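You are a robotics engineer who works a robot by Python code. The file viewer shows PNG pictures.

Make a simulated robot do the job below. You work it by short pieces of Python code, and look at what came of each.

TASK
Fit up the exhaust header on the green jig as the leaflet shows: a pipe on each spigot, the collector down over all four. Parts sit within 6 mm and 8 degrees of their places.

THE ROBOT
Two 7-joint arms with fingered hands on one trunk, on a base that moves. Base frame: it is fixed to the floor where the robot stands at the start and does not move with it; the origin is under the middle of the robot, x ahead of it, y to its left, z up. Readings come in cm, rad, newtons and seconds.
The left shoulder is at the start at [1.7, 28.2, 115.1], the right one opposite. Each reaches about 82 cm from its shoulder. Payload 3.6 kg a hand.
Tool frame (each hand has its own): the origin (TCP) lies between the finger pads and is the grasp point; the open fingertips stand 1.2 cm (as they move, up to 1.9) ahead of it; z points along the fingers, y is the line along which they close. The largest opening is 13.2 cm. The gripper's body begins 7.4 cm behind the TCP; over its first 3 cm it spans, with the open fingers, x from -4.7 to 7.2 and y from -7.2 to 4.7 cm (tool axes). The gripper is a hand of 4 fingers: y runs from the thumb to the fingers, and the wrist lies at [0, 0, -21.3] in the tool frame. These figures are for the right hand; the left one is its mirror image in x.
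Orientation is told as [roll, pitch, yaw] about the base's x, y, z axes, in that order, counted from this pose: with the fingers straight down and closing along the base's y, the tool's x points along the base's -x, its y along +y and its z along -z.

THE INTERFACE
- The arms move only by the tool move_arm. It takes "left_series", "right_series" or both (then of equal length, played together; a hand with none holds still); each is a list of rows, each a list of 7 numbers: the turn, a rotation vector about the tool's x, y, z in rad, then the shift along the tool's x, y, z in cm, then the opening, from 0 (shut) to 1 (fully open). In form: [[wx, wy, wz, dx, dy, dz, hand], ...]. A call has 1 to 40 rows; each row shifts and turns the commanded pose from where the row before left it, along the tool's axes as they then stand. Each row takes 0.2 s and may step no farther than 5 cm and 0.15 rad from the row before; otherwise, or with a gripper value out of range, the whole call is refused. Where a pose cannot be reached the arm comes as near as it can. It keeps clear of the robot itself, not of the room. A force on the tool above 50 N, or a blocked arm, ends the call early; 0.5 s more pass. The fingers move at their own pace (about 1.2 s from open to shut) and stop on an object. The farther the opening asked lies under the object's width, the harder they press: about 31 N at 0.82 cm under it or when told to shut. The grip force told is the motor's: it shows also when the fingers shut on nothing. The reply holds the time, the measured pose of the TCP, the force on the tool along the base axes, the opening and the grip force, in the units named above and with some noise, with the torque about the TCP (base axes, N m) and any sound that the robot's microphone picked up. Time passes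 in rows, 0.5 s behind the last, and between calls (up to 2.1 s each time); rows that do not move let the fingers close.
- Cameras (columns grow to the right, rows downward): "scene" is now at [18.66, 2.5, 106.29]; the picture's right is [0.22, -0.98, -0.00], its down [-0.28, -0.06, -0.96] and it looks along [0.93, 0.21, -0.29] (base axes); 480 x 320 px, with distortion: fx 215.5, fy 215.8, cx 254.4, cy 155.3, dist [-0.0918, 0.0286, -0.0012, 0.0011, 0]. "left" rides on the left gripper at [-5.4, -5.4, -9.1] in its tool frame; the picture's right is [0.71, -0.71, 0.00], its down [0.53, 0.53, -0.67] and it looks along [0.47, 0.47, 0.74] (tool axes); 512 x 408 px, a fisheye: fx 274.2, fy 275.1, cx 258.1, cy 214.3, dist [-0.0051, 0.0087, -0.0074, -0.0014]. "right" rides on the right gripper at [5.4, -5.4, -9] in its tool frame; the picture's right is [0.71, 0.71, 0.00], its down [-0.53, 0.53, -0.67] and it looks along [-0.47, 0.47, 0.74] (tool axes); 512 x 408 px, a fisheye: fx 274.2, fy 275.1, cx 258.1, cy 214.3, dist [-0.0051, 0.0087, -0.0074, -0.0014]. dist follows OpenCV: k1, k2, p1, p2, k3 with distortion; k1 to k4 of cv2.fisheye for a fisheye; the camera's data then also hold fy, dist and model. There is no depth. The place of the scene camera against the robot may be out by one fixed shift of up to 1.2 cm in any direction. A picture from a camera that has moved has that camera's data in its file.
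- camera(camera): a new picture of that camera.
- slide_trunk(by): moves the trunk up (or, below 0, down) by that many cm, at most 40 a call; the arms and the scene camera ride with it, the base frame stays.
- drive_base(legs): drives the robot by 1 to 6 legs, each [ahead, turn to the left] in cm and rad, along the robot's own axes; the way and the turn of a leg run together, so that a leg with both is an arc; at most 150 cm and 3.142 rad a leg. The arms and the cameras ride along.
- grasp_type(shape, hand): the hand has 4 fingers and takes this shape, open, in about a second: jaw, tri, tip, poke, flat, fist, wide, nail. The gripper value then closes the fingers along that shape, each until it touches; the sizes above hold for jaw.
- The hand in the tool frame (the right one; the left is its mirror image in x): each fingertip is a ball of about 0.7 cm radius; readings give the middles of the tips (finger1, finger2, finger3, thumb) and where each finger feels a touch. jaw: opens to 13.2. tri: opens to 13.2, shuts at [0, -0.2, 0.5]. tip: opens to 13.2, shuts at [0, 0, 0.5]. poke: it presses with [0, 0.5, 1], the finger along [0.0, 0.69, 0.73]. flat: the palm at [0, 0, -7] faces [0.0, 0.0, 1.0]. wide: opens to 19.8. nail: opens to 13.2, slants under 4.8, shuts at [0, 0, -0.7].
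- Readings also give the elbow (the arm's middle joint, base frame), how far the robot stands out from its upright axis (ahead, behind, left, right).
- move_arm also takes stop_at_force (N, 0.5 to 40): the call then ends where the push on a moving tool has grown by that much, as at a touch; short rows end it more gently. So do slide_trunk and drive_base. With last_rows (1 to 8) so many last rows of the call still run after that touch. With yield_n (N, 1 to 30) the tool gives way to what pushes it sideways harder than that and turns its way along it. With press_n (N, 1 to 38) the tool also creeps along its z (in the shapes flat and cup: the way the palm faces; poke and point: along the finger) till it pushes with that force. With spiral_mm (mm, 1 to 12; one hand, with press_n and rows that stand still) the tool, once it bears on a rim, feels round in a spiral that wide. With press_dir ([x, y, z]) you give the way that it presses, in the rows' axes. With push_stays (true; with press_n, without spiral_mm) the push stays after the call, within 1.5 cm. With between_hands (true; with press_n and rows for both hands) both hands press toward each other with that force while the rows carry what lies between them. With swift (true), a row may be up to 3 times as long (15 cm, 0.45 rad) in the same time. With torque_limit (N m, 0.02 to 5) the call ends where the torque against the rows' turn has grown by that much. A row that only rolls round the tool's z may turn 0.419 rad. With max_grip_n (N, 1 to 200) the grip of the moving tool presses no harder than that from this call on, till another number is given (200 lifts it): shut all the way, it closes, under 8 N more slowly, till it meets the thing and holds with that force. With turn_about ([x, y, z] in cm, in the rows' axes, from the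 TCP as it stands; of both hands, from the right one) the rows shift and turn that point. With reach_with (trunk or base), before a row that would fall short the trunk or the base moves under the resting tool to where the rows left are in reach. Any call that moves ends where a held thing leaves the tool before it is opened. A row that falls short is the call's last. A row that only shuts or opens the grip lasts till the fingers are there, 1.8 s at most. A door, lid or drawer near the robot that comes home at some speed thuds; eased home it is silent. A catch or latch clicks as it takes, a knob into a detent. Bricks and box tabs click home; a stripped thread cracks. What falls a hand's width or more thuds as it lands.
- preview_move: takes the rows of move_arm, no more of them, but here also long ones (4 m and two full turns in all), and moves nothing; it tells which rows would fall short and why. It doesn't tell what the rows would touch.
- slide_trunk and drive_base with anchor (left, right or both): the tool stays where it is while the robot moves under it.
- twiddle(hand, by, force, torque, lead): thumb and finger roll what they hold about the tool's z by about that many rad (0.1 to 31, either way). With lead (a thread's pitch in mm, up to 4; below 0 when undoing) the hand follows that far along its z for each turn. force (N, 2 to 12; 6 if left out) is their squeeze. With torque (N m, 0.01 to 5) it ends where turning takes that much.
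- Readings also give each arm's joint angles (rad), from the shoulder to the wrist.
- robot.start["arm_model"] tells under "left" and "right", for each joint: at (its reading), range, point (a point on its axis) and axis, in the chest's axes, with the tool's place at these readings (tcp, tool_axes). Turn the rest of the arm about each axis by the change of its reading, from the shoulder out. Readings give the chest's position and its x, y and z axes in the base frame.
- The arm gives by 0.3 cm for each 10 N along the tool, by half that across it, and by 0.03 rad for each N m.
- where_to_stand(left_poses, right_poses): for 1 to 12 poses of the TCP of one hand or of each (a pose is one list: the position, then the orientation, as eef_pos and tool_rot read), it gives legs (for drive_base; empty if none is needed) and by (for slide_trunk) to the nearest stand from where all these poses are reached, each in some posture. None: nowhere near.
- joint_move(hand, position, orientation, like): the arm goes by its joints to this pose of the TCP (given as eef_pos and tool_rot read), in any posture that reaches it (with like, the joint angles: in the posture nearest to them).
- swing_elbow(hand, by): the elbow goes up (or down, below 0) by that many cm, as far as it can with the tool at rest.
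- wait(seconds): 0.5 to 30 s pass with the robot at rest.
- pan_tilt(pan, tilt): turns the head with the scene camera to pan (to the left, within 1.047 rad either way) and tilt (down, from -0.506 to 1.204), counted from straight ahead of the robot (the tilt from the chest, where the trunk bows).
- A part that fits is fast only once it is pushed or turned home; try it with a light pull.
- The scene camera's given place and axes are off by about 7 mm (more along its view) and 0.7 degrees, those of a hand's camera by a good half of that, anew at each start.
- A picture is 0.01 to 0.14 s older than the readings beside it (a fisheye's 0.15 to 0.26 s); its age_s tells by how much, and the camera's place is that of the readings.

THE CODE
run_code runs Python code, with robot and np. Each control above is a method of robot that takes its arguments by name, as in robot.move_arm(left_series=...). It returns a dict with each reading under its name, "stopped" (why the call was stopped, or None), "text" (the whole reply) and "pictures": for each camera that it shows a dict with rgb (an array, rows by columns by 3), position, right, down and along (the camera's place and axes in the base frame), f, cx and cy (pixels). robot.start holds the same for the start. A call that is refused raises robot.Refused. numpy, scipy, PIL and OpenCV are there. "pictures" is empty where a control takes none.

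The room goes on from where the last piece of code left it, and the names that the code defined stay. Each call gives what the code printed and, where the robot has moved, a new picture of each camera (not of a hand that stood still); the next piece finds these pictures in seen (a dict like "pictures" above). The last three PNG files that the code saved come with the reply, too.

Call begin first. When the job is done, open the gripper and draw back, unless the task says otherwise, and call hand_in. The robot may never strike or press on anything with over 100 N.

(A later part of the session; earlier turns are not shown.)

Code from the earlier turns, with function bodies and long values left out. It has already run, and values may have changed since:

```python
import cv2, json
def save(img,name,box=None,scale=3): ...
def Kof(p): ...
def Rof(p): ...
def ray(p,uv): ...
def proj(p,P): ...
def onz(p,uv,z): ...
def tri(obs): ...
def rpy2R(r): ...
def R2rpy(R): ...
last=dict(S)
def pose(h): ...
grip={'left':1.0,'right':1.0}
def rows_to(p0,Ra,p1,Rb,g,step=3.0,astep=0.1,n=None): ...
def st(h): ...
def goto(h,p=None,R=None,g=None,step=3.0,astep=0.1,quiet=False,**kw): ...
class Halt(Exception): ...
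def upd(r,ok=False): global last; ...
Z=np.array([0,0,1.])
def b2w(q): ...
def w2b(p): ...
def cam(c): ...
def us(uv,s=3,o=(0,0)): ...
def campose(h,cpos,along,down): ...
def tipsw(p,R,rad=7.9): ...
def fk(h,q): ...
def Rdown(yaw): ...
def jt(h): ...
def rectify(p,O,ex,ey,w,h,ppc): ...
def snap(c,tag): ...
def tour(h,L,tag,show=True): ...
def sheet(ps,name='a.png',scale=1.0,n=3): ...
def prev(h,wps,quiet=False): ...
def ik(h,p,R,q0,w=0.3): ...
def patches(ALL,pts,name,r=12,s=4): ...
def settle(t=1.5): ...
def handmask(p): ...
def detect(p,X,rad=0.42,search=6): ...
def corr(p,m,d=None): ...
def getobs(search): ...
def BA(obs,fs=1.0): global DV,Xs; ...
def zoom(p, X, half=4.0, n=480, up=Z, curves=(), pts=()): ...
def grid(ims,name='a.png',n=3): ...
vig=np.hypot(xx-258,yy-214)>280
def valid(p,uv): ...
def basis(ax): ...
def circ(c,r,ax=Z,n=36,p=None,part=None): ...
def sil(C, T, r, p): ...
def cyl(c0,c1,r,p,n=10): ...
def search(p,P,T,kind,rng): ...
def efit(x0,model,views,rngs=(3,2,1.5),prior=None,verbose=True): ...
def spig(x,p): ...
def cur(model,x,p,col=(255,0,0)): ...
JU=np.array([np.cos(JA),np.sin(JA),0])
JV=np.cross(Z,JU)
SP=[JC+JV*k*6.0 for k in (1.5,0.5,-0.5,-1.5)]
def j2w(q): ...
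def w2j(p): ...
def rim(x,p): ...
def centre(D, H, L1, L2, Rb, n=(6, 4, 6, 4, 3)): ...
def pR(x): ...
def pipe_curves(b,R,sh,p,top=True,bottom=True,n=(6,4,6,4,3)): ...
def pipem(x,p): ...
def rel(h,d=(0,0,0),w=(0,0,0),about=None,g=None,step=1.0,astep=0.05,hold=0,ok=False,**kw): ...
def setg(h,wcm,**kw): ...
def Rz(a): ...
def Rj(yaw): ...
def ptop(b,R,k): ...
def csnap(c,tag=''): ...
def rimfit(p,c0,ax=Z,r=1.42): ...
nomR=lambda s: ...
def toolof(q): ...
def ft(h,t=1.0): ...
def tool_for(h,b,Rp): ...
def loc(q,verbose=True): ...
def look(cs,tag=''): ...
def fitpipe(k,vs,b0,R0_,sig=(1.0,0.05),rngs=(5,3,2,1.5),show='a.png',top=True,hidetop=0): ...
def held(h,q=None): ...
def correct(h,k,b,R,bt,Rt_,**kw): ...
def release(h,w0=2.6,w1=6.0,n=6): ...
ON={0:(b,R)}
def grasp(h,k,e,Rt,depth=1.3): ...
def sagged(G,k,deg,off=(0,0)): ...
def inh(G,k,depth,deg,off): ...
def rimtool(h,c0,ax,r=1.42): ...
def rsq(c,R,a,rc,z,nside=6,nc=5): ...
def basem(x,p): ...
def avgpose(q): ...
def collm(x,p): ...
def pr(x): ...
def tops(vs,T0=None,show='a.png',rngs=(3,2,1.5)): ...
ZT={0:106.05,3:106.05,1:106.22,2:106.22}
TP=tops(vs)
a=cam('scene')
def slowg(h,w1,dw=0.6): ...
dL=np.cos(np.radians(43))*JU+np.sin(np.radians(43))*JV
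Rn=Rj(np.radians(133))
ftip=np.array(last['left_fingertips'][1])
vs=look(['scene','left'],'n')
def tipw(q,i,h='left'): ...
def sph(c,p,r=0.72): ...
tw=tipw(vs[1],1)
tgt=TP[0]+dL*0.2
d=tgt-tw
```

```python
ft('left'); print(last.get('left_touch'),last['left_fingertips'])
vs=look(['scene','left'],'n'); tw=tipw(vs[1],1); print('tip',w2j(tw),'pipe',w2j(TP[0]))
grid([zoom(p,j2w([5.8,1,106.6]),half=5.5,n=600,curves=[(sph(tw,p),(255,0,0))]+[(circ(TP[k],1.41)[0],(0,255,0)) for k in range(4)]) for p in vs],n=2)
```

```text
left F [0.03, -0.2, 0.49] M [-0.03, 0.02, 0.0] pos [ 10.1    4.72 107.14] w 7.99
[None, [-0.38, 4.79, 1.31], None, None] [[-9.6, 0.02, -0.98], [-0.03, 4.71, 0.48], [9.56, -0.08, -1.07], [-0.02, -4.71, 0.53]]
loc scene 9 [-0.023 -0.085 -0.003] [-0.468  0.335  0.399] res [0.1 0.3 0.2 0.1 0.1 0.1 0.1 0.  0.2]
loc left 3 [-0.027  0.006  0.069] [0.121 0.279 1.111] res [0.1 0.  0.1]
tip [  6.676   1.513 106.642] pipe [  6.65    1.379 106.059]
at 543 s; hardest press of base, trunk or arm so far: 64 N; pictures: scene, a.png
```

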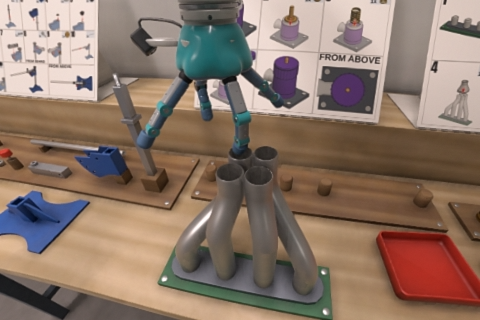

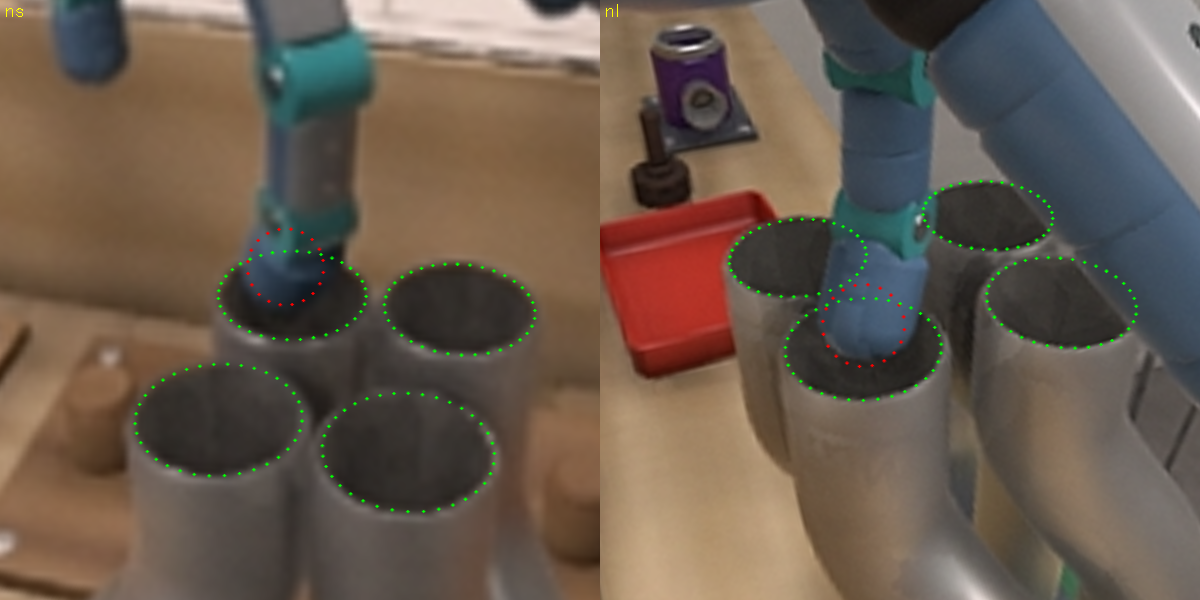

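```python
def drag(h,d,n_press=2.0,step=0.1):
    p0,Ra=pose(h); n=int(np.ceil(np.linalg.norm(d)/step)); g=grip[h]
    rows=[[0,0,0,0,0,0,g]]*5+[[0,0,0]+[float(x) for x in Ra.T@np.array(d)/n]+[g]]*n+[[0,0,0,0,0,0,g]]*2
    r=upd(robot.move_arm(**{h+'_series':rows},press_n=n_press)); st(h); return r
drag('left',dL*0.8); ft('left',0.8); print(last.get('left_touch'),last['left_fingertips'][1])
vs=look(['scene','left'],'n'); vs[1]['mask']=vig
T0=dict(TP); T0[0]=TP[0]+dL*0.4; _=tops(vs,T0,rngs=(6,4,2,1.5),show='b.png')
rel('left',Z*2.0,step=0.2); settle()
vs=look(['scene','left'],'n'); vs[1]['mask']=vig
TP=tops(vs,T0,rngs=(6,4,2,1.5))
```

```text
left pos [55.26, 50.35, 107.04] rot [0.005, -0.003, 2.562] F [-0.6, -0.6, 4.0] M [-0.17, 0.14, 0.01] w 8.06 gf 0.1 t 546.4
left F [-0.73, -0.79, 3.17] M [-0.17, 0.08, -0.04] pos [ 10.67   5.19 107.04] w 7.96
[None, [-0.33, 4.74, 1.28], None, None] [0.01, 4.54, 0.43]
loc scene 9 [-0.038 -0.086  0.008] [-0.46   0.27   0.363] res [0.1 0.3 0.1 0.2 0.2 0.1 0.1 0.1 0.1]
loc left 3 [-0.009 -0.005 -0.067] [-0.082  0.161  1.152] res [0.1 0.  0.1]
0 top [  6.868   1.559 106.09 ] r 10.13 psi -47.3 sd [0.012 0.022]
1 top [  2.741   1.572 106.254] r 3.09 psi -27.5 sd [0.016 0.02 ]
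2 top [  2.736  -1.648 106.281] r 3.05 psi 26.3 sd [0.018 0.027]
3 top [  7.004  -1.826 106.147] r 10.03 psi 45.7 sd [0.02  0.025]
loc scene 9 [-0.03  -0.092 -0.001] [-0.407  0.362  0.278] res [0.1 0.3 0.2 0.1 0.2 0.1 0.1 0.1 0.2]
loc left 3 [-0.007 -0.018 -0.021] [-0.269  0.113  1.379] res [0.1 0.  0.1]
0 top [  6.8     1.401 105.91 ] r 10.2 psi -48.2 sd [0.021 0.019]
1 top [  2.726   1.573 106.264] r 3.08 psi -27.6 sd [0.013 0.021]
2 top [  2.739  -1.629 106.295] r 3.06 psi 26.6 sd [0.015 0.027]
3 top [  7.007  -1.826 106.137] r 10.03 psi 45.7 sd [0.022 0.022]
at 551 s; hardest press of base, trunk or arm so far: 64 N; pictures: scene, left, b.png, a.png
```

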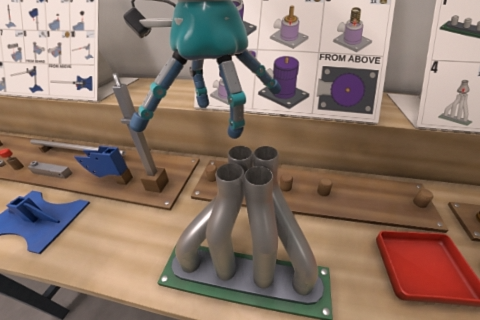

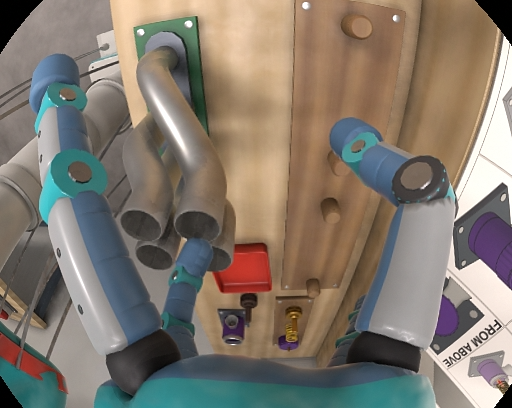

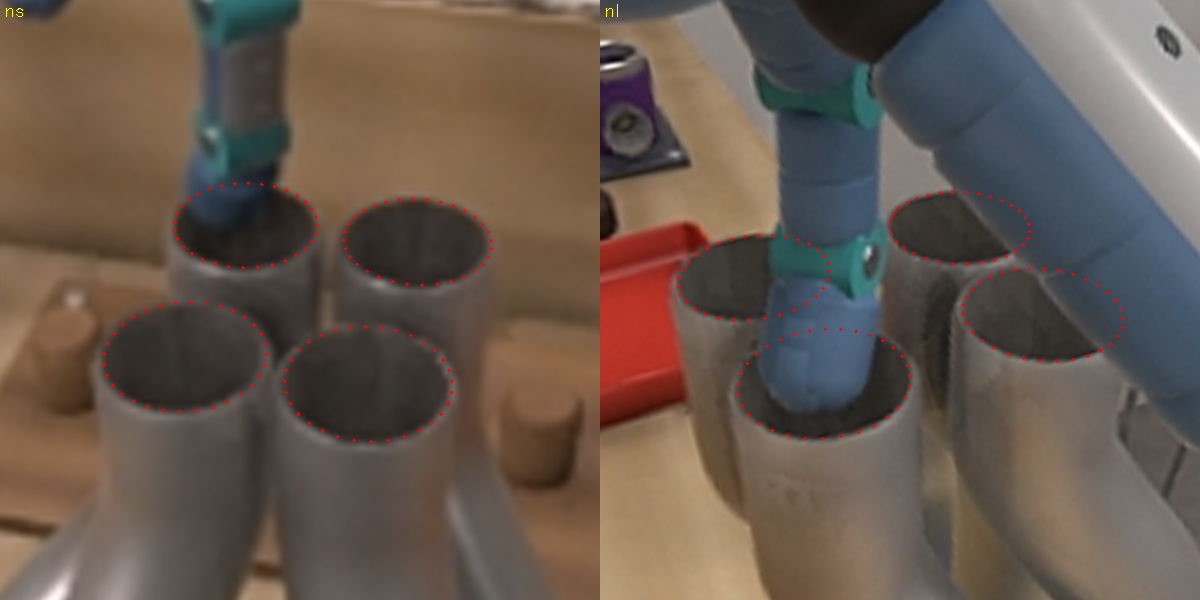

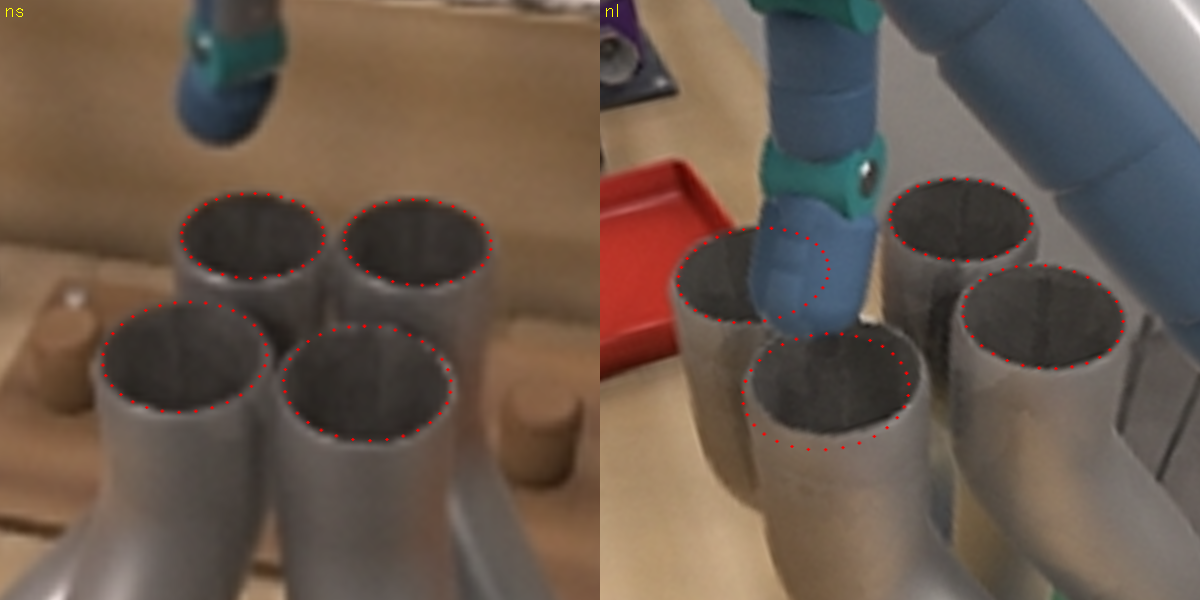

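```python
TP[0]=j2w([6.65,1.38,106.05]); TP=tops(vs,TP,rngs=(3,2,1.5),show=None)
dr=np.cos(np.radians(131))*JU+np.sin(np.radians(131))*JV
tw=tipw(vs[1],1); d=TP[0]-dL*0.3-tw; rel('left',[d[0],d[1],0],step=0.3)
rel('left',-Z*(tw[2]-107.1),step=0.4)
r=rel('left',-Z*0.8,step=0.08,stop_at_force=1.2,ok=True); ft('left',0.6)
T0=dict(TP)
for i,dd in enumerate([dL*0.7+dr*0.35,dL*0.35,dL*0.3]):
    drag('left',dd,n_press=2.0); ft('left',0.6); print(last.get('left_touch')[1],last['left_fingertips'][1])
    vs=look(['scene','left'],'n'); vs[1]['mask']=vig
    T0=tops(vs,T0,rngs=(8,5,3,1.5),show='b.png')
    if w2j(T0[0])[1]>2.05 or np.hypot(*last['left_mean force'][:2])>4: break
```

```text
0 top [  6.575   1.324 106.089] r 10.11 psi -49.4 sd [0.011 0.018]
1 top [  2.726   1.574 106.264] r 3.08 psi -27.6 sd [0.014 0.021]
2 top [  2.739  -1.629 106.295] r 3.06 psi 26.6 sd [0.015 0.027]
3 top [  7.007  -1.826 106.137] r 10.03 psi 45.7 sd [0.022 0.023]
STOPPED: stopped in row 8 (left hand): the force on the tool changed by as much as was asked; the commanded pose now lies on the row's line, as far along as the tool got
left F [0.1, -0.04, 0.66] M [-0.01, 0.01, -0.03] pos [  9.7    4.33 107.04] w 8.03
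left pos [54.68, 50.03, 107.12] rot [0.005, -0.002, 2.562] F [-1.4, -1.0, 1.3] M [-0.07, 0.05, 0.02] w 8.01 gf 0.0 t 560.3
left F [-0.5, 0.33, 0.9] M [0.0, 0.0, -0.01] pos [ 10.04   4.98 107.14] w 7.98
[-0.42, 4.8, 1.31] [-0.01, 4.56, 0.51]
loc scene 9 [-0.03  -0.091 -0.   ] [-0.382  0.345  0.309] res [0.1 0.3 0.1 0.2 0.2 0.1 0.1 0.  0.2]
loc left 3 [-0.07   0.062  0.023] [ 0.732  0.704 -0.119] res [0.  0.1 0. ]
0 top [  6.679   1.322 106.05 ] r 10.18 psi -49.0 sd [0.011 0.019]
1 top [  2.771   1.565 106.232] r 3.12 psi -27.4 sd [0.016 0.019]
2 top [  2.781  -1.628 106.273] r 3.1 psi 26.3 sd [0.022 0.027]
3 top [  7.119  -1.891 106.12 ] r 10.06 psi 45.0 sd [0.016 0.02 ]
left pos [54.82, 50.37, 107.09] rot [0.004, -0.004, 2.562] F [0.0, -0.3, 1.4] M [-0.03, 0.02, -0.05] w 7.91 gf 0.1 t 563.6
left F [0.11, -0.08, 0.0] M [0.01, 0.0, 0.03] pos [ 10.26   5.29 107.1 ] w 7.96
[-0.39, 4.69, 1.29] [-0.01, 4.56, 0.51]
loc scene 9 [-0.032 -0.085  0.004] [-0.413  0.307  0.329] res [0.1 0.3 0.1 0.1 0.2 0.1 0.  0.1 0.1]
loc left 3 [ 0.058 -0.002 -0.043] [-0.024 -0.713  0.477] res [0.1 0.1 0. ]
0 top [  6.6     1.335 106.052] r 10.12 psi -49.3 sd [0.011 0.017]
1 top [  2.716   1.629 106.249] r 3.04 psi -26.8 sd [0.017 0.018]
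2 top [  2.724  -1.605 106.278] r 3.06 psi 27.1 sd [0.022 0.023]
3 top [  7.057  -1.861 106.146] r 10.04 psi 45.3 sd [0.018 0.022]
left pos [54.89, 50.54, 107.07] rot [0.004, -0.004, 2.561] F [-0.8, -0.2, 3.5] M [-0.12, 0.1, 0.02] w 8.03 gf 0.0 t 566.7
left F [-0.72, -0.5, 3.55] M [-0.1, 0.13, 0.0] pos [ 10.35   5.45 107.09] w 8.0
[-0.41, 4.8, 1.28] [-0.03, 4.64, 0.6]
loc scene 9 [-0.033 -0.087  0.006] [-0.422  0.285  0.347] res [0.2 0.3 0.1 0.2 0.1 0.1 0.1 0.1 0.2]
loc left 3 [-0.014  0.042 -0.021] [0.547 0.114 0.074] res [0.1 0.1 0. ]
0 top [  6.739   1.402 106.058] r 10.16 psi -48.4 sd [0.01  0.017]
1 top [  2.75    1.589 106.238] r 3.09 psi -27.2 sd [0.014 0.019]
2 top [  2.741  -1.637 106.256] r 3.06 psi 26.4 sd [0.018 0.025]
3 top [  7.103  -1.896 106.12 ] r 10.05 psi 45.0 sd [0.017 0.022]
at 567 s; hardest press of base, trunk or arm so far: 64 N; pictures: scene, left, b.png
```

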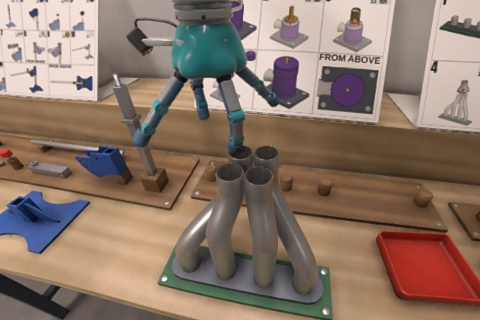

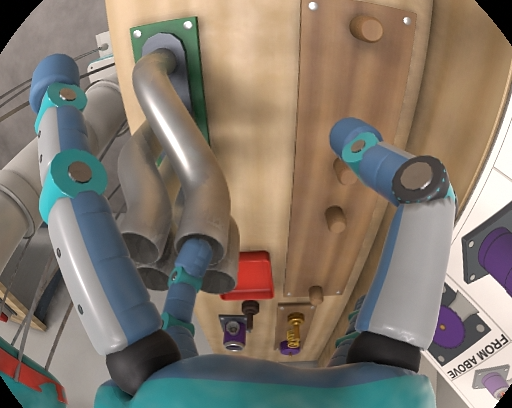

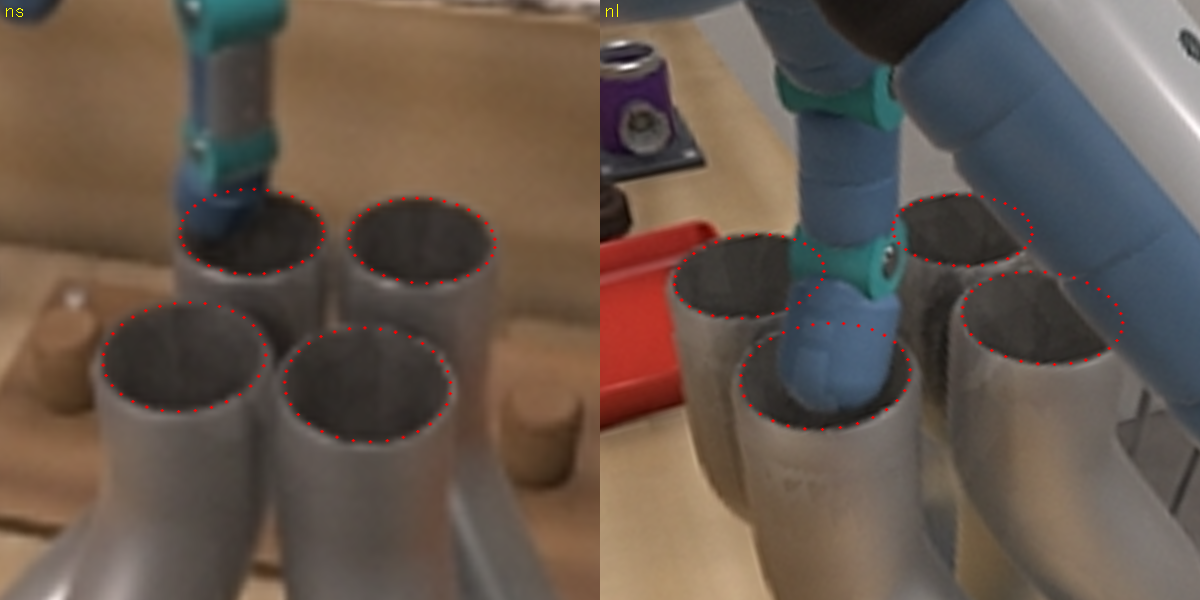

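```python
for i in range(2):
    rel('left',dL*0.45,step=0.06); ft('left',0.6); print(last.get('left_touch')[1],last['left_fingertips'][1])
    vs=look(['scene','left'],'n'); vs[1]['mask']=vig
    T0=tops(vs,T0,rngs=(8,5,3,1.5),show='b.png')
    if w2j(T0[0])[1]>2.05 or np.hypot(*last['left_mean force'][:2])>4: break
```

```text
left F [0.32, -0.12, 2.09] M [-0.07, 0.05, -0.01] pos [ 10.81   5.79 107.04] w 7.99
[-0.1, 4.75, 1.32] [-0.03, 4.64, 0.6]
loc scene 9 [-0.029 -0.085  0.002] [-0.556  0.301  0.302] res [0.1 0.3 0.1 0.1 0.1 0.1 0.  0.  0.2]
loc left 4 [ 0.089  0.041 -0.047] [ 0.481 -0.708  0.97 ] res [0.1 0.  0.2 0.1]
0 top [  6.557   1.265 106.061] r 10.14 psi -49.7 sd [0.011 0.021]
1 top [  2.733   1.601 106.248] r 3.07 psi -27.1 sd [0.015 0.018]
2 top [  2.733  -1.577 106.325] r 3.08 psi 27.5 sd [0.022 0.025]
3 top [  7.069  -1.889 106.149] r 10.03 psi 45.2 sd [0.019 0.024]
left F [0.13, -0.01, 0.24] M [0.0, -0.01, 0.02] pos [ 11.15   6.08 107.  ] w 8.01
[-0.1, 4.75, 1.32] [-0.08, 4.72, 0.54]
loc scene 9 [-0.031 -0.09   0.001] [-0.482  0.34   0.361] res [0.1 0.3 0.1 0.1 0.2 0.1 0.  0.1 0.2]
loc left 4 [-0.034  0.051  0.031] [ 0.543  0.66  -0.745] res [0.1 0.1 0.1 0. ]
0 top [  6.465   1.236 106.074] r 10.1 psi -50.2 sd [0.023 0.019]
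1 top [  2.754   1.587 106.237] r 3.1 psi -27.2 sd [0.016 0.021]
2 top [  2.746  -1.557 106.323] r 3.1 psi 27.7 sd [0.02  0.019]
3 top [  7.104  -1.89  106.126] r 10.05 psi 45.0 sd [0.02  0.024]
at 573 s; hardest press of base, trunk or arm so far: 64 N; pictures: scene, left, b.png
```

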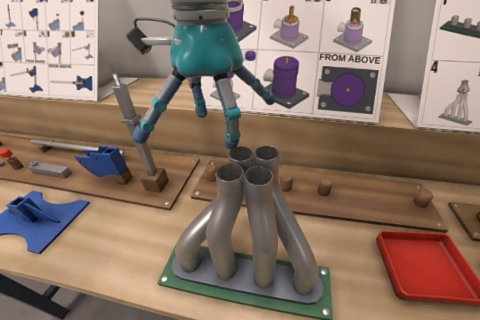

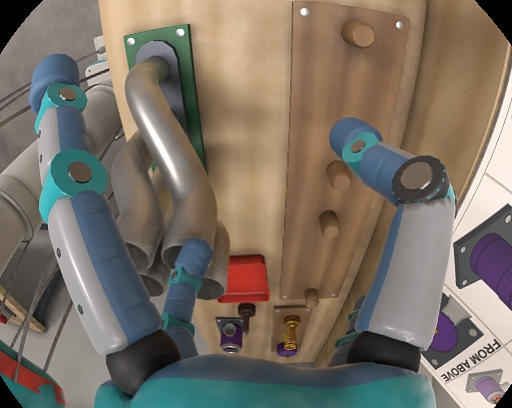

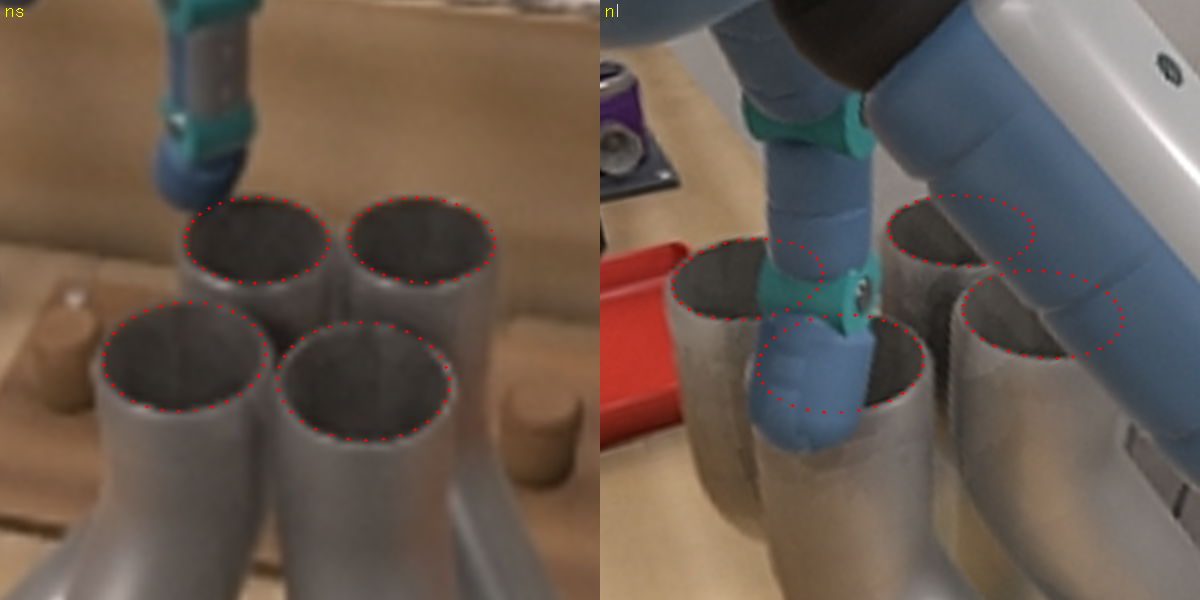

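```python
rel('left',Z*4,step=0.5); slowg('left',4.2); 
TP=dict(T0)
Rn=Rj(np.radians(52))
r=prev('left',[(TP[2]+Z*4,Rn),(TP[2]+Z*2,Rn)]); assert 'short' not in r['text']
goto('left',TP[2]+Z*4,Rn,step=1.0,quiet=True); goto('left',TP[2]+Z*2,Rn,step=0.5); settle(); jt('left')
print(last['left_fingertips'],last['left_grip_width'])
def fingermask(q,h='left',rad=1.0):
    # mask the pinch fingers (tip and the links above it)
    m=np.zeros(q['rgb'].shape[:2],np.uint8); tp,Rt=avgpose(LQ)
    for i in (1,3):
        t=np.array(last[h+'_fingertips'][i]); s=np.sign(t[1]); w=abs(t[1])
        chain=[t,t+[0,s*0.9,-1.2],[0,s*(4.2+0.4*(w-2)),-3.4],[0,s*3.8,-8]]
        for a,b in zip(chain[:-1],chain[1:]):
            for u in np.linspace(0,1,6):
                c=tp+Rt@(np.array(a)*(1-u)+np.array(b)*u); cv2.fillPoly(m,[np.round(proj(q,sph(c,q,rad))).astype(np.int32)],1)
    return (m>0)|vig if q['cam']!='scene' else m>0
def lookp(tag='p'):
    global LQ
    vs=look(['scene','left'],tag); LQ=vs[1]
    for q in vs: q['mask']=fingermask(q)
    return vs
vs=lookp(); TP=tops(vs,TP,rngs=(5,3,1.5))
tp,Rt=avgpose(vs[1]); print('pipe in tool',Rt.T@(TP[2]-tp),toolof(vs[1])[1].T@(TP[2]-toolof(vs[1])[0]))
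```

```text
every row is in reach
left pos [49.02, 42.11, 108.29] rot [0.001, -0.002, 1.14] F [0.4, 0.6, 0.7] M [-0.01, 0.03, 0.02] w 4.24 gf 0.0 t 582.4
  err [-0.08   0.148 -0.033] 0.0024
left q [1.852, 0.503, -1.819, 1.943, -1.417, 1.004, 0.997] elbow(b) [ 57.998  53.276 145.2  ] tcp(b) [ 58.036  28.47  108.29 ]
[[-9.59, 0.01, -1.01], [0.04, 2.83, 0.48], [9.58, 0.02, -0.98], [-0.04, -2.76, 0.46]] 4.24
loc scene 8 [-0.033 -0.083  0.009] [-0.674  0.484  0.326] res [0.1 0.3 0.1 0.1 0.2 0.1 0.  0.1]
loc left 4 [-0.006  0.108 -0.108] [ 1.309 -0.731 -0.868] res [1.4 2.3 0.8 0.6]
0 top [  6.513   1.145 106.034] r 10.2 psi -50.3 sd [0.012 0.012]
1 top [  2.806   1.496 106.212] r 3.18 psi -28.2 sd [0.022 0.015]
2 top [  2.823  -1.657 106.216] r 3.13 psi 25.4 sd [0.018 0.023]
3 top [  7.106  -1.927 106.094] r 10.03 psi 44.9 sd [0.01  0.013]
pipe in tool [ 0.124 -0.28   2.075] [ 0.082 -0.289  2.077]
at 584 s; hardest press of base, trunk or arm so far: 64 N; pictures: scene, left, a.png
```

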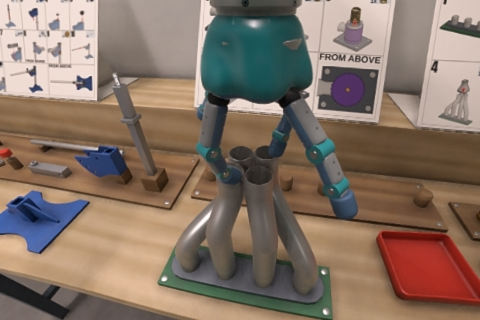

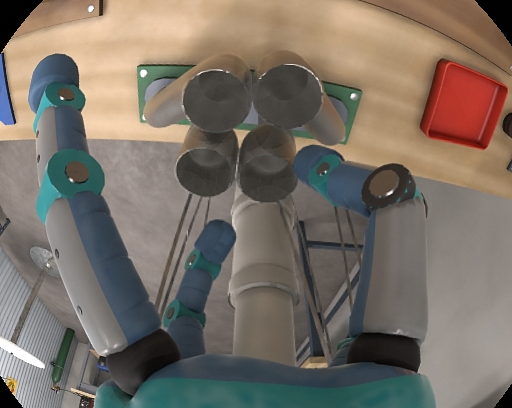

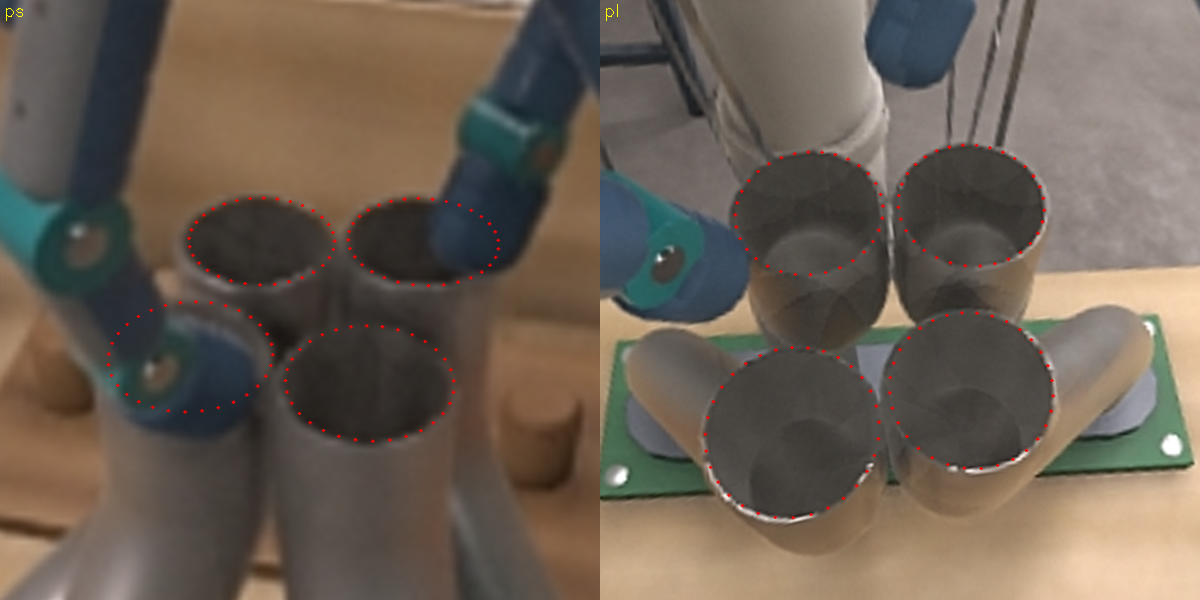

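```python
def intool(vs,k):
    q=vs[1]; tp,Rt=toolof(q)
    c0=TP[k].copy(); c0[2]=ZT[k]
    m=lambda x,p:[circ(c0+x[:3],1.41,ON[k][1][:,2],n=40)+('edge',)]
    x,sd=efit([0,0,0],m,[q],rngs=(4,2,1.5),prior=lambda x:np.array([x[2]/0.03]),verbose=False)
    e=Rt.T@(c0+x-tp); print('in tool',e); return e,Rt
e,Rt=intool(vs,2)
rel('left',Rt@np.array([e[0],e[1],0]),step=0.15)
r=rel('left',Rt@np.array([0,0,e[2]-0.1]),step=0.15,stop_at_force=2,ok=True); ft('left'); print(last.get('left_touch'))
vs=lookp(); TP=tops(vs,TP,rngs=(4,2,1.5)); e,Rt=intool(vs,2)
```

```text
in tool [ 0.107 -0.324  2.065]
left F [0.04, 0.07, -0.11] M [0.02, 0.01, 0.03] pos [  2.73  -1.76 106.52] w 4.24
[None, [-0.1, 4.75, 1.32], None, None]
loc scene 8 [-0.034 -0.084  0.009] [-0.664  0.399  0.409] res [0.1 0.3 0.1 0.1 0.2 0.1 0.  0.1]
loc left 3 [-0.035  0.01  -0.063] [ 0.177  0.19  -0.098] res [0.1 0.1 0.1]
0 top [  6.47    1.197 106.05 ] r 10.14 psi -50.3 sd [0.013 0.014]
1 top [  2.75    1.581 106.228] r 3.09 psi -27.3 sd [0.02  0.014]
2 top [  2.789  -1.624 106.263] r 3.11 psi 26.3 sd [0.015 0.016]
3 top [  7.092  -1.91  106.089] r 10.03 psi 45.0 sd [0.011 0.013]
in tool [-0.255 -0.152 -0.169]
at 589 s; hardest press of base, trunk or arm so far: 64 N; pictures: scene, left, a.png
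```

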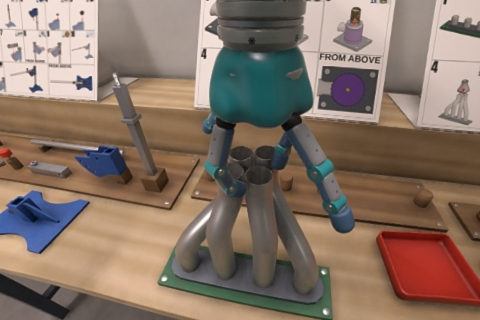

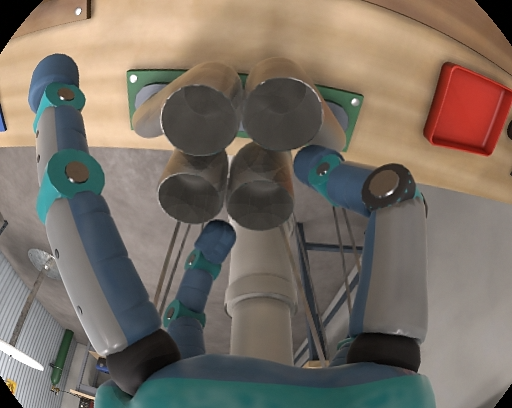

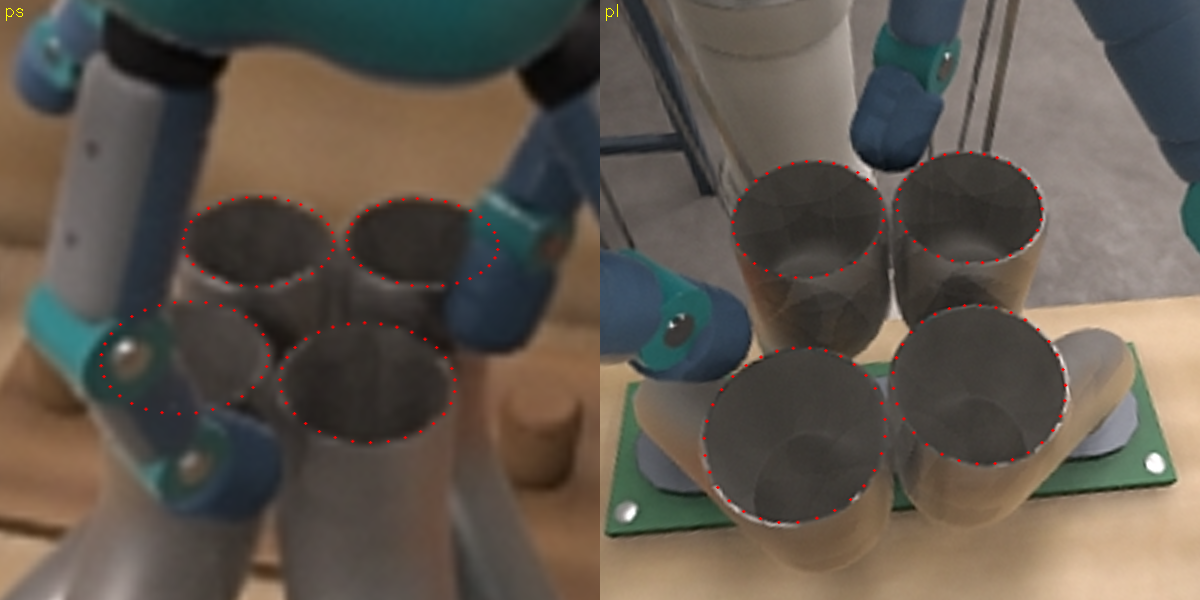

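```python
_upd=upd
def upd(r,ok=False):
    if 'time' in r:
        for h in('left','right'): last.pop(h+'_touch',None)
    return _upd(r,ok)
def intool(vs,k):
    q=vs[1]; tp,Rt=toolof(q); c0=TP[k].copy()
    m=lambda x,p:[circ(c0+x[:3],1.41,ON[k][1][:,2],n=40)+('edge',)]
    x,sd=efit([0,0,0],m,[q],rngs=(4,2,1.5),prior=lambda x:np.array([x[2]/0.3]),verbose=False)
    e1=Rt.T@(c0+x-tp); t2,R2=avgpose(q); e2=R2.T@(TP[k]-t2); print('in tool',e1,e2); return (e1+e2)/2,Rt
e,Rt=intool(vs,2)
rel('left',Rt@np.array([e[0],e[1],e[2]-0.0]),step=0.15,stop_at_force=2)
def pinch(n=12):
    grip['left']=0.0
    rows=[[0,0,0,0,0,0,float(w/13.2)] for w in (3.9,3.6,3.3,3.0,2.6,2.2)]; grip['left']=2.2/13.2
    upd(robot.move_arm(left_series=rows,max_grip_n=n)); ft('left'); print(last.get('left_touch'),last['left_fingertips'],last['left_grasp_force'],last['right_grasp_force'])
pinch()
rel('left',w=[0,0,np.radians(-8)],about=SP[2],step=0.1,astep=0.02,stop_at_force=4); ft('left')
vs=lookp(); T0=dict(TP); T0[2]=SP[2]+Rz(np.radians(-8))@(TP[2]-SP[2]); TP=tops(vs,T0,rngs=(6,4,2,1.5))
```

```text
in tool [-0.255 -0.151 -0.168] [-0.091  0.063  0.236]
left F [0.14, 0.15, 2.7] M [0.04, 0.01, -0.02] pos [  3.02  -1.59 106.45] w 3.31
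[None, [0.07, 1.52, 0.6], None, [0.12, -1.62, 0.61]] [[-8.8, -0.01, -0.14], [0.04, 1.9, 0.33], [9.04, -0.03, -0.42], [0.0, -2.08, 0.4]] 4.9 30.8
left F [0.21, 0.22, 2.6] M [0.02, 0.01, 0.02] pos [  3.13  -2.01 106.46] w 3.3
loc scene 9 [-0.025 -0.117  0.019] [-0.321  0.652  0.727] res [0.1 0.2 0.2 0.1 0.2 0.2 0.  0.2 0.1]
loc left 4 [-0.034 -0.04   0.027] [-0.089  0.138 -0.263] res [1.3 1.  0.2 0.2]
0 top [  6.537   1.216 106.032] r 10.16 psi -50.0 sd [0.013 0.009]
1 top [  2.812   1.607 106.198] r 3.14 psi -26.4 sd [0.016 0.009]
2 top [  3.28   -2.068 106.213] r 3.41 psi 15.9 sd [0.022 0.016]
3 top [  7.144  -1.909 106.067] r 10.07 psi 44.8 sd [0.013 0.009]
at 596 s; hardest press of base, trunk or arm so far: 64 N; pictures: scene, left, a.png
```

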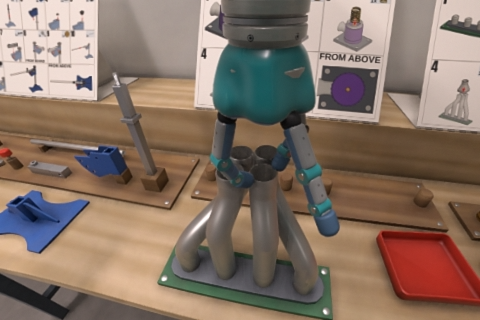

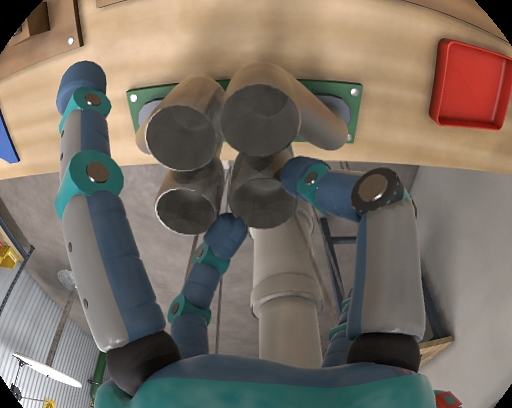

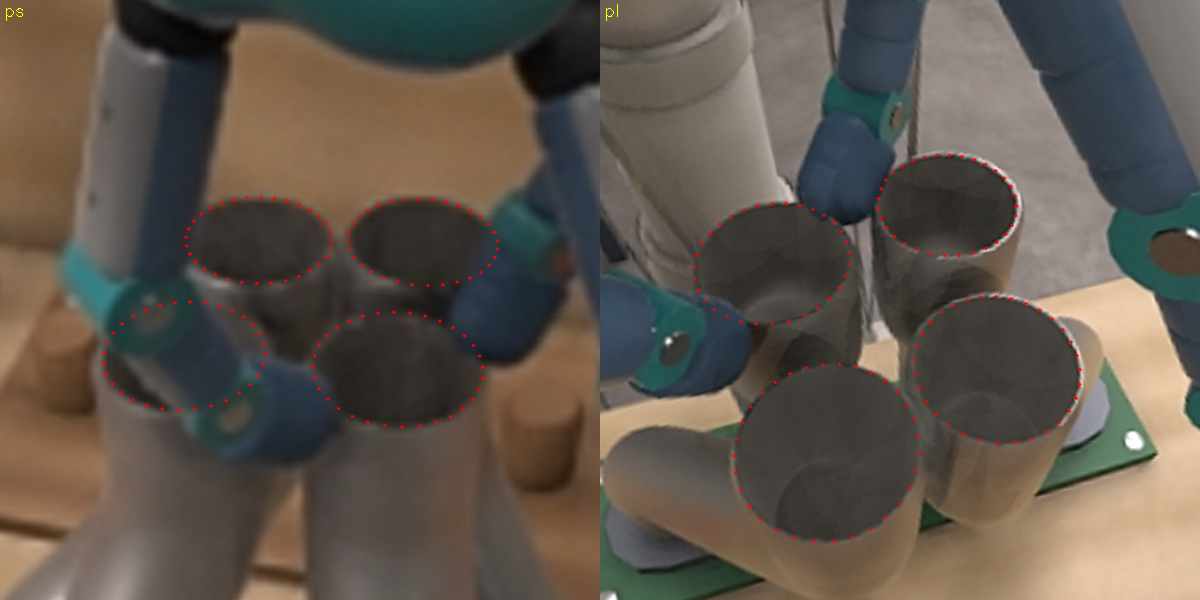

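```python
rel('left',-0.2*JU,step=0.1)
grip['left']=3.0/13.2; slowg('left',4.0,dw=0.3); rel('left',Z*2,step=0.3); settle()
vs=lookp(); T0=dict(TP); T0[2]=TP[2]-0.25*JU; TP=tops(vs,T0,rngs=(6,4,2,1.5)); st('left')
```

```text
loc scene 10 [-0.022 -0.126  0.016] [-0.275  0.609  0.675] res [0.1 0.2 0.2 0.1 0.1 0.2 0.1 0.2 0.  0.1]
loc left 4 [-0.015 -0.01  -0.029] [-0.302 -0.044 -1.124] res [0.6 0.1 0.1 0. ]
0 top [  6.478   1.209 106.047] r 10.13 psi -50.3 sd [0.013 0.012]
1 top [  2.769   1.589 106.248] r 3.11 psi -27.0 sd [0.014 0.013]
2 top [  2.932  -1.993 106.258] r 3.1 psi 19.0 sd [0.015 0.017]
3 top [  7.087  -1.918 106.124] r 10.02 psi 45.0 sd [0.011 0.01 ]
left pos [49.39, 41.5, 108.32] rot [-0.002, 0.004, 0.998] F [0.6, 0.4, 0.0] M [0.01, 0.0, 0.02] w 4.13 gf 0.1 t 601.8
at 602 s; hardest press of base, trunk or arm so far: 64 N; pictures: scene, left, a.png
```

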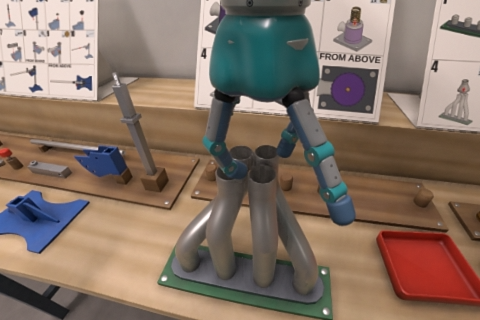

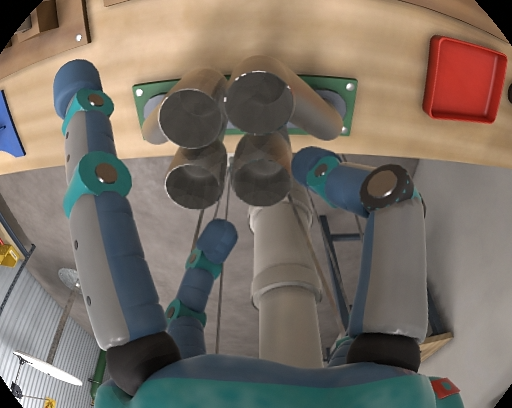

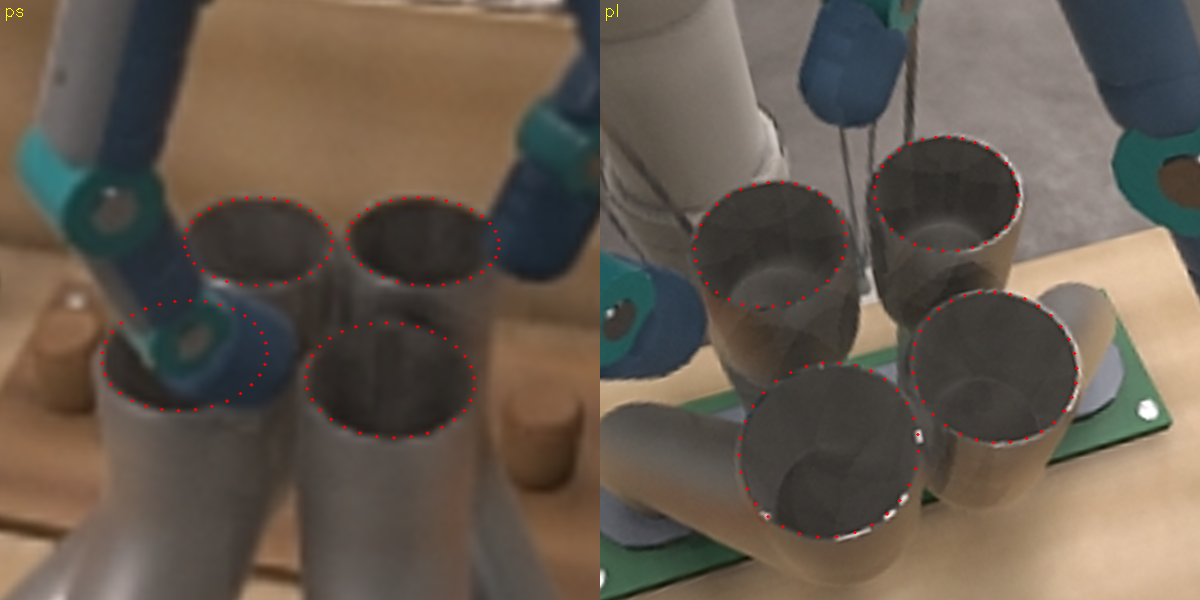

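```python
rel('left',Z*1.5,step=0.5)
Rn=Rj(np.radians(130))
r=prev('left',[(TP[1]+Z*3.5,Rn),(TP[1],Rn)]); assert 'short' not in r['text']
goto('left',TP[1]+Z*3.5,Rn,step=1.0,quiet=True); goto('left',TP[1]+Z*1.7,Rn,step=0.4); settle()
vs=lookp(); TP=tops(vs,TP,rngs=(4,2,1.5),show=None); e,Rt=intool(vs,1)
rel('left',Rt@np.array([e[0],e[1],0]),step=0.15)
r=rel('left',Rt@np.array([0,0,e[2]+0.15]),step=0.15,stop_at_force=2,ok=True); ft('left'); print(last.get('left_touch'))
vs=lookp(); TP=tops(vs,TP,rngs=(4,2,1.5)); e,Rt=intool(vs,1)
```

```text
every row is in reach
left pos [48.39, 44.99, 108.13] rot [-0.001, -0.002, 2.501] F [0.2, 0.2, 0.2] M [0.0, -0.03, -0.01] w 4.13 gf 0.1 t 608.1
  err [-0.006 -0.038  0.182] 0.0025
loc scene 9 [-0.027 -0.086  0.007] [-0.741  0.479  0.347] res [0.1 0.3 0.1 0.1 0.3 0.1 0.1 0.  0.1]
0 top [  6.443   1.197 106.063] r 10.12 psi -50.5 sd [0.042 0.025]
1 top [  2.713   1.671 106.217] r 3.02 psi -26.1 sd [0.012 0.017]
2 top [  2.851  -1.871 106.221] r 3.07 psi 21.6 sd [0.013 0.018]
3 top [  7.061  -1.732 106.099] r 10.13 psi 45.8 sd [0.032 0.027]
in tool [-0.167 -0.187  1.404] [-0.064 -0.035  1.832]
left F [-0.34, 0.14, 0.15] M [-0.05, 0.02, 0.01] pos [  2.86   1.71 106.24] w 4.13
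None
loc scene 8 [-0.027 -0.086  0.006] [-0.697  0.438  0.432] res [0.1 0.3 0.1 0.1 0.3 0.1 0.2 0. ]
0 top [  6.266   1.204 106.146] r 10.0 psi -51.2 sd [0.047 0.035]
1 top [  2.726   1.516 106.317] r 3.1 psi -28.6 sd [0.014 0.035]
2 top [  2.897  -1.987 106.357] r 3.07 psi 19.3 sd [0.013 0.032]
3 top [  7.023  -1.886 106.188] r 10.0 psi 45.4 sd [0.031 0.024]
in tool [-0.159 -0.016 -0.357] [ 0.047  0.205 -0.069]
at 614 s; hardest press of base, trunk or arm so far: 64 N; pictures: scene, left, a.png
```

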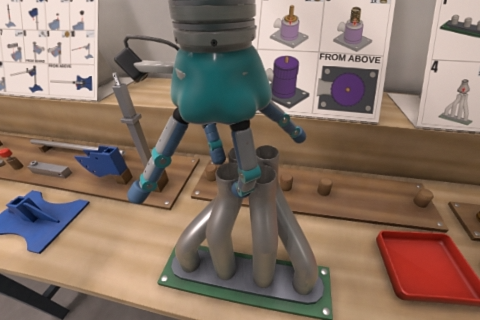

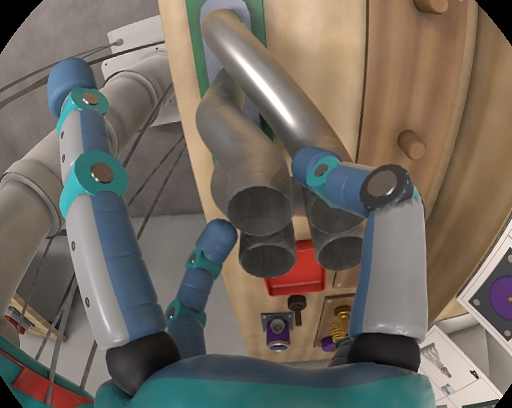

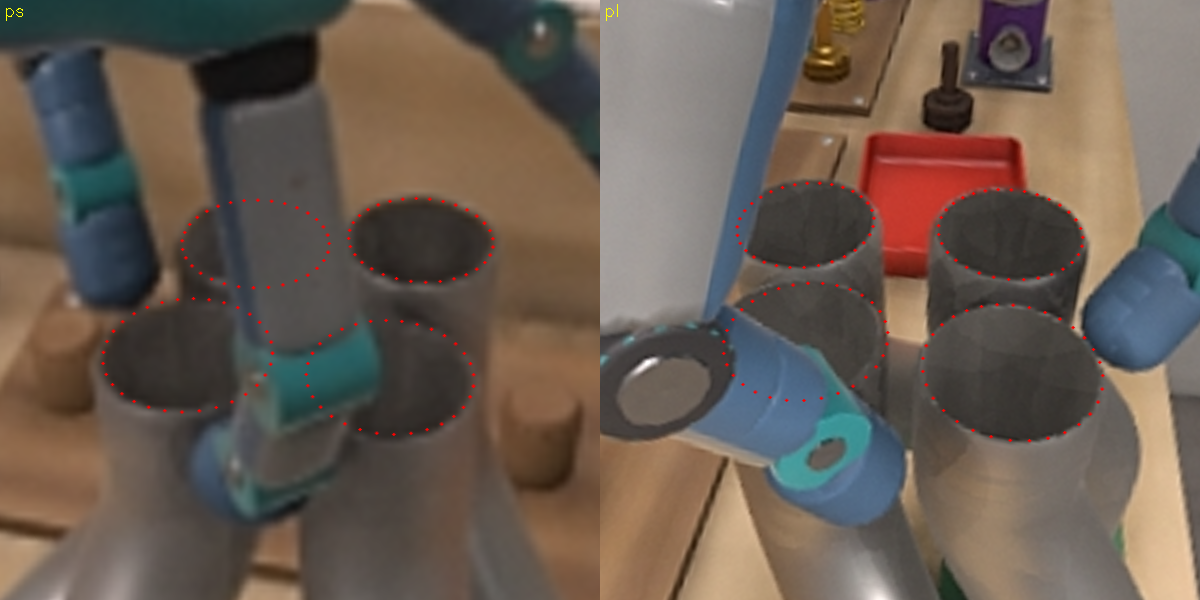

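```python
TP[0]=j2w([6.48,1.21,106.05]); TP[1]=j2w([2.76,1.59,106.22]); TP[2]=j2w([2.92,-1.99,106.22]); TP[3]=j2w([7.09,-1.91,106.05])
rel('left',Rt@np.array([0.02,0.14,0]),step=0.15,stop_at_force=2)
pinch()
rel('left',w=[0,0,np.radians(7)],about=SP[1],step=0.1,astep=0.02,stop_at_force=4); ft('left')
def unpinch(lift=2.0):
    grip['left']=3.0/13.2; slowg('left',4.0,dw=0.3); rel('left',Z*lift,step=0.3); settle()
unpinch(7.0)
vs=lookp(); T0=dict(TP); T0[1]=SP[1]+Rz(np.radians(6.5))@(TP[1]-SP[1]); TP=tops(vs,T0,rngs=(5,3,2,1.5)); st('left')
```

```text
left F [0.0, -0.03, 0.27] M [0.01, 0.0, 0.02] pos [  2.66   1.63 106.08] w 3.26
[None, [0.04, 1.53, 0.33], None, [0.08, -1.63, 0.45]] [[-7.99, -0.04, 0.2], [0.12, 1.88, 0.28], [8.05, -0.06, 0.28], [-0.04, -2.0, 0.49]] 11.8 30.9
left F [-0.03, 0.02, 0.26] M [0.02, -0.03, -0.03] pos [  2.84   1.84 106.08] w 3.26
loc scene 9 [-0.029 -0.095  0.014] [-0.584  0.306  0.255] res [0.1 0.2 0.1 0.1 0.1 0.1 0.2 0.  0.1]
loc left 1 [ 0.031 -0.046  0.007] [-0.656 -0.581 -0.55 ] res [0.1]
0 top [  6.545   1.269 106.007] r 10.13 psi -49.8 sd [0.018 0.017]
1 top [  2.983   1.858 106.184] r 3.19 psi -21.0 sd [0.018 0.017]
2 top [  2.985  -1.979 106.23 ] r 3.15 psi 18.9 sd [0.016 0.02 ]
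3 top [  7.134  -1.872 106.079] r 10.08 psi 45.0 sd [0.036 0.019]
left pos [48.35, 45.21, 113.03] rot [0.007, -0.001, 2.622] F [-0.2, -0.9, 0.0] M [0.0, -0.01, 0.05] w 3.96 gf 0.2 t 629.2
at 629 s; hardest press of base, trunk or arm so far: 64 N; pictures: scene, left, a.png
```

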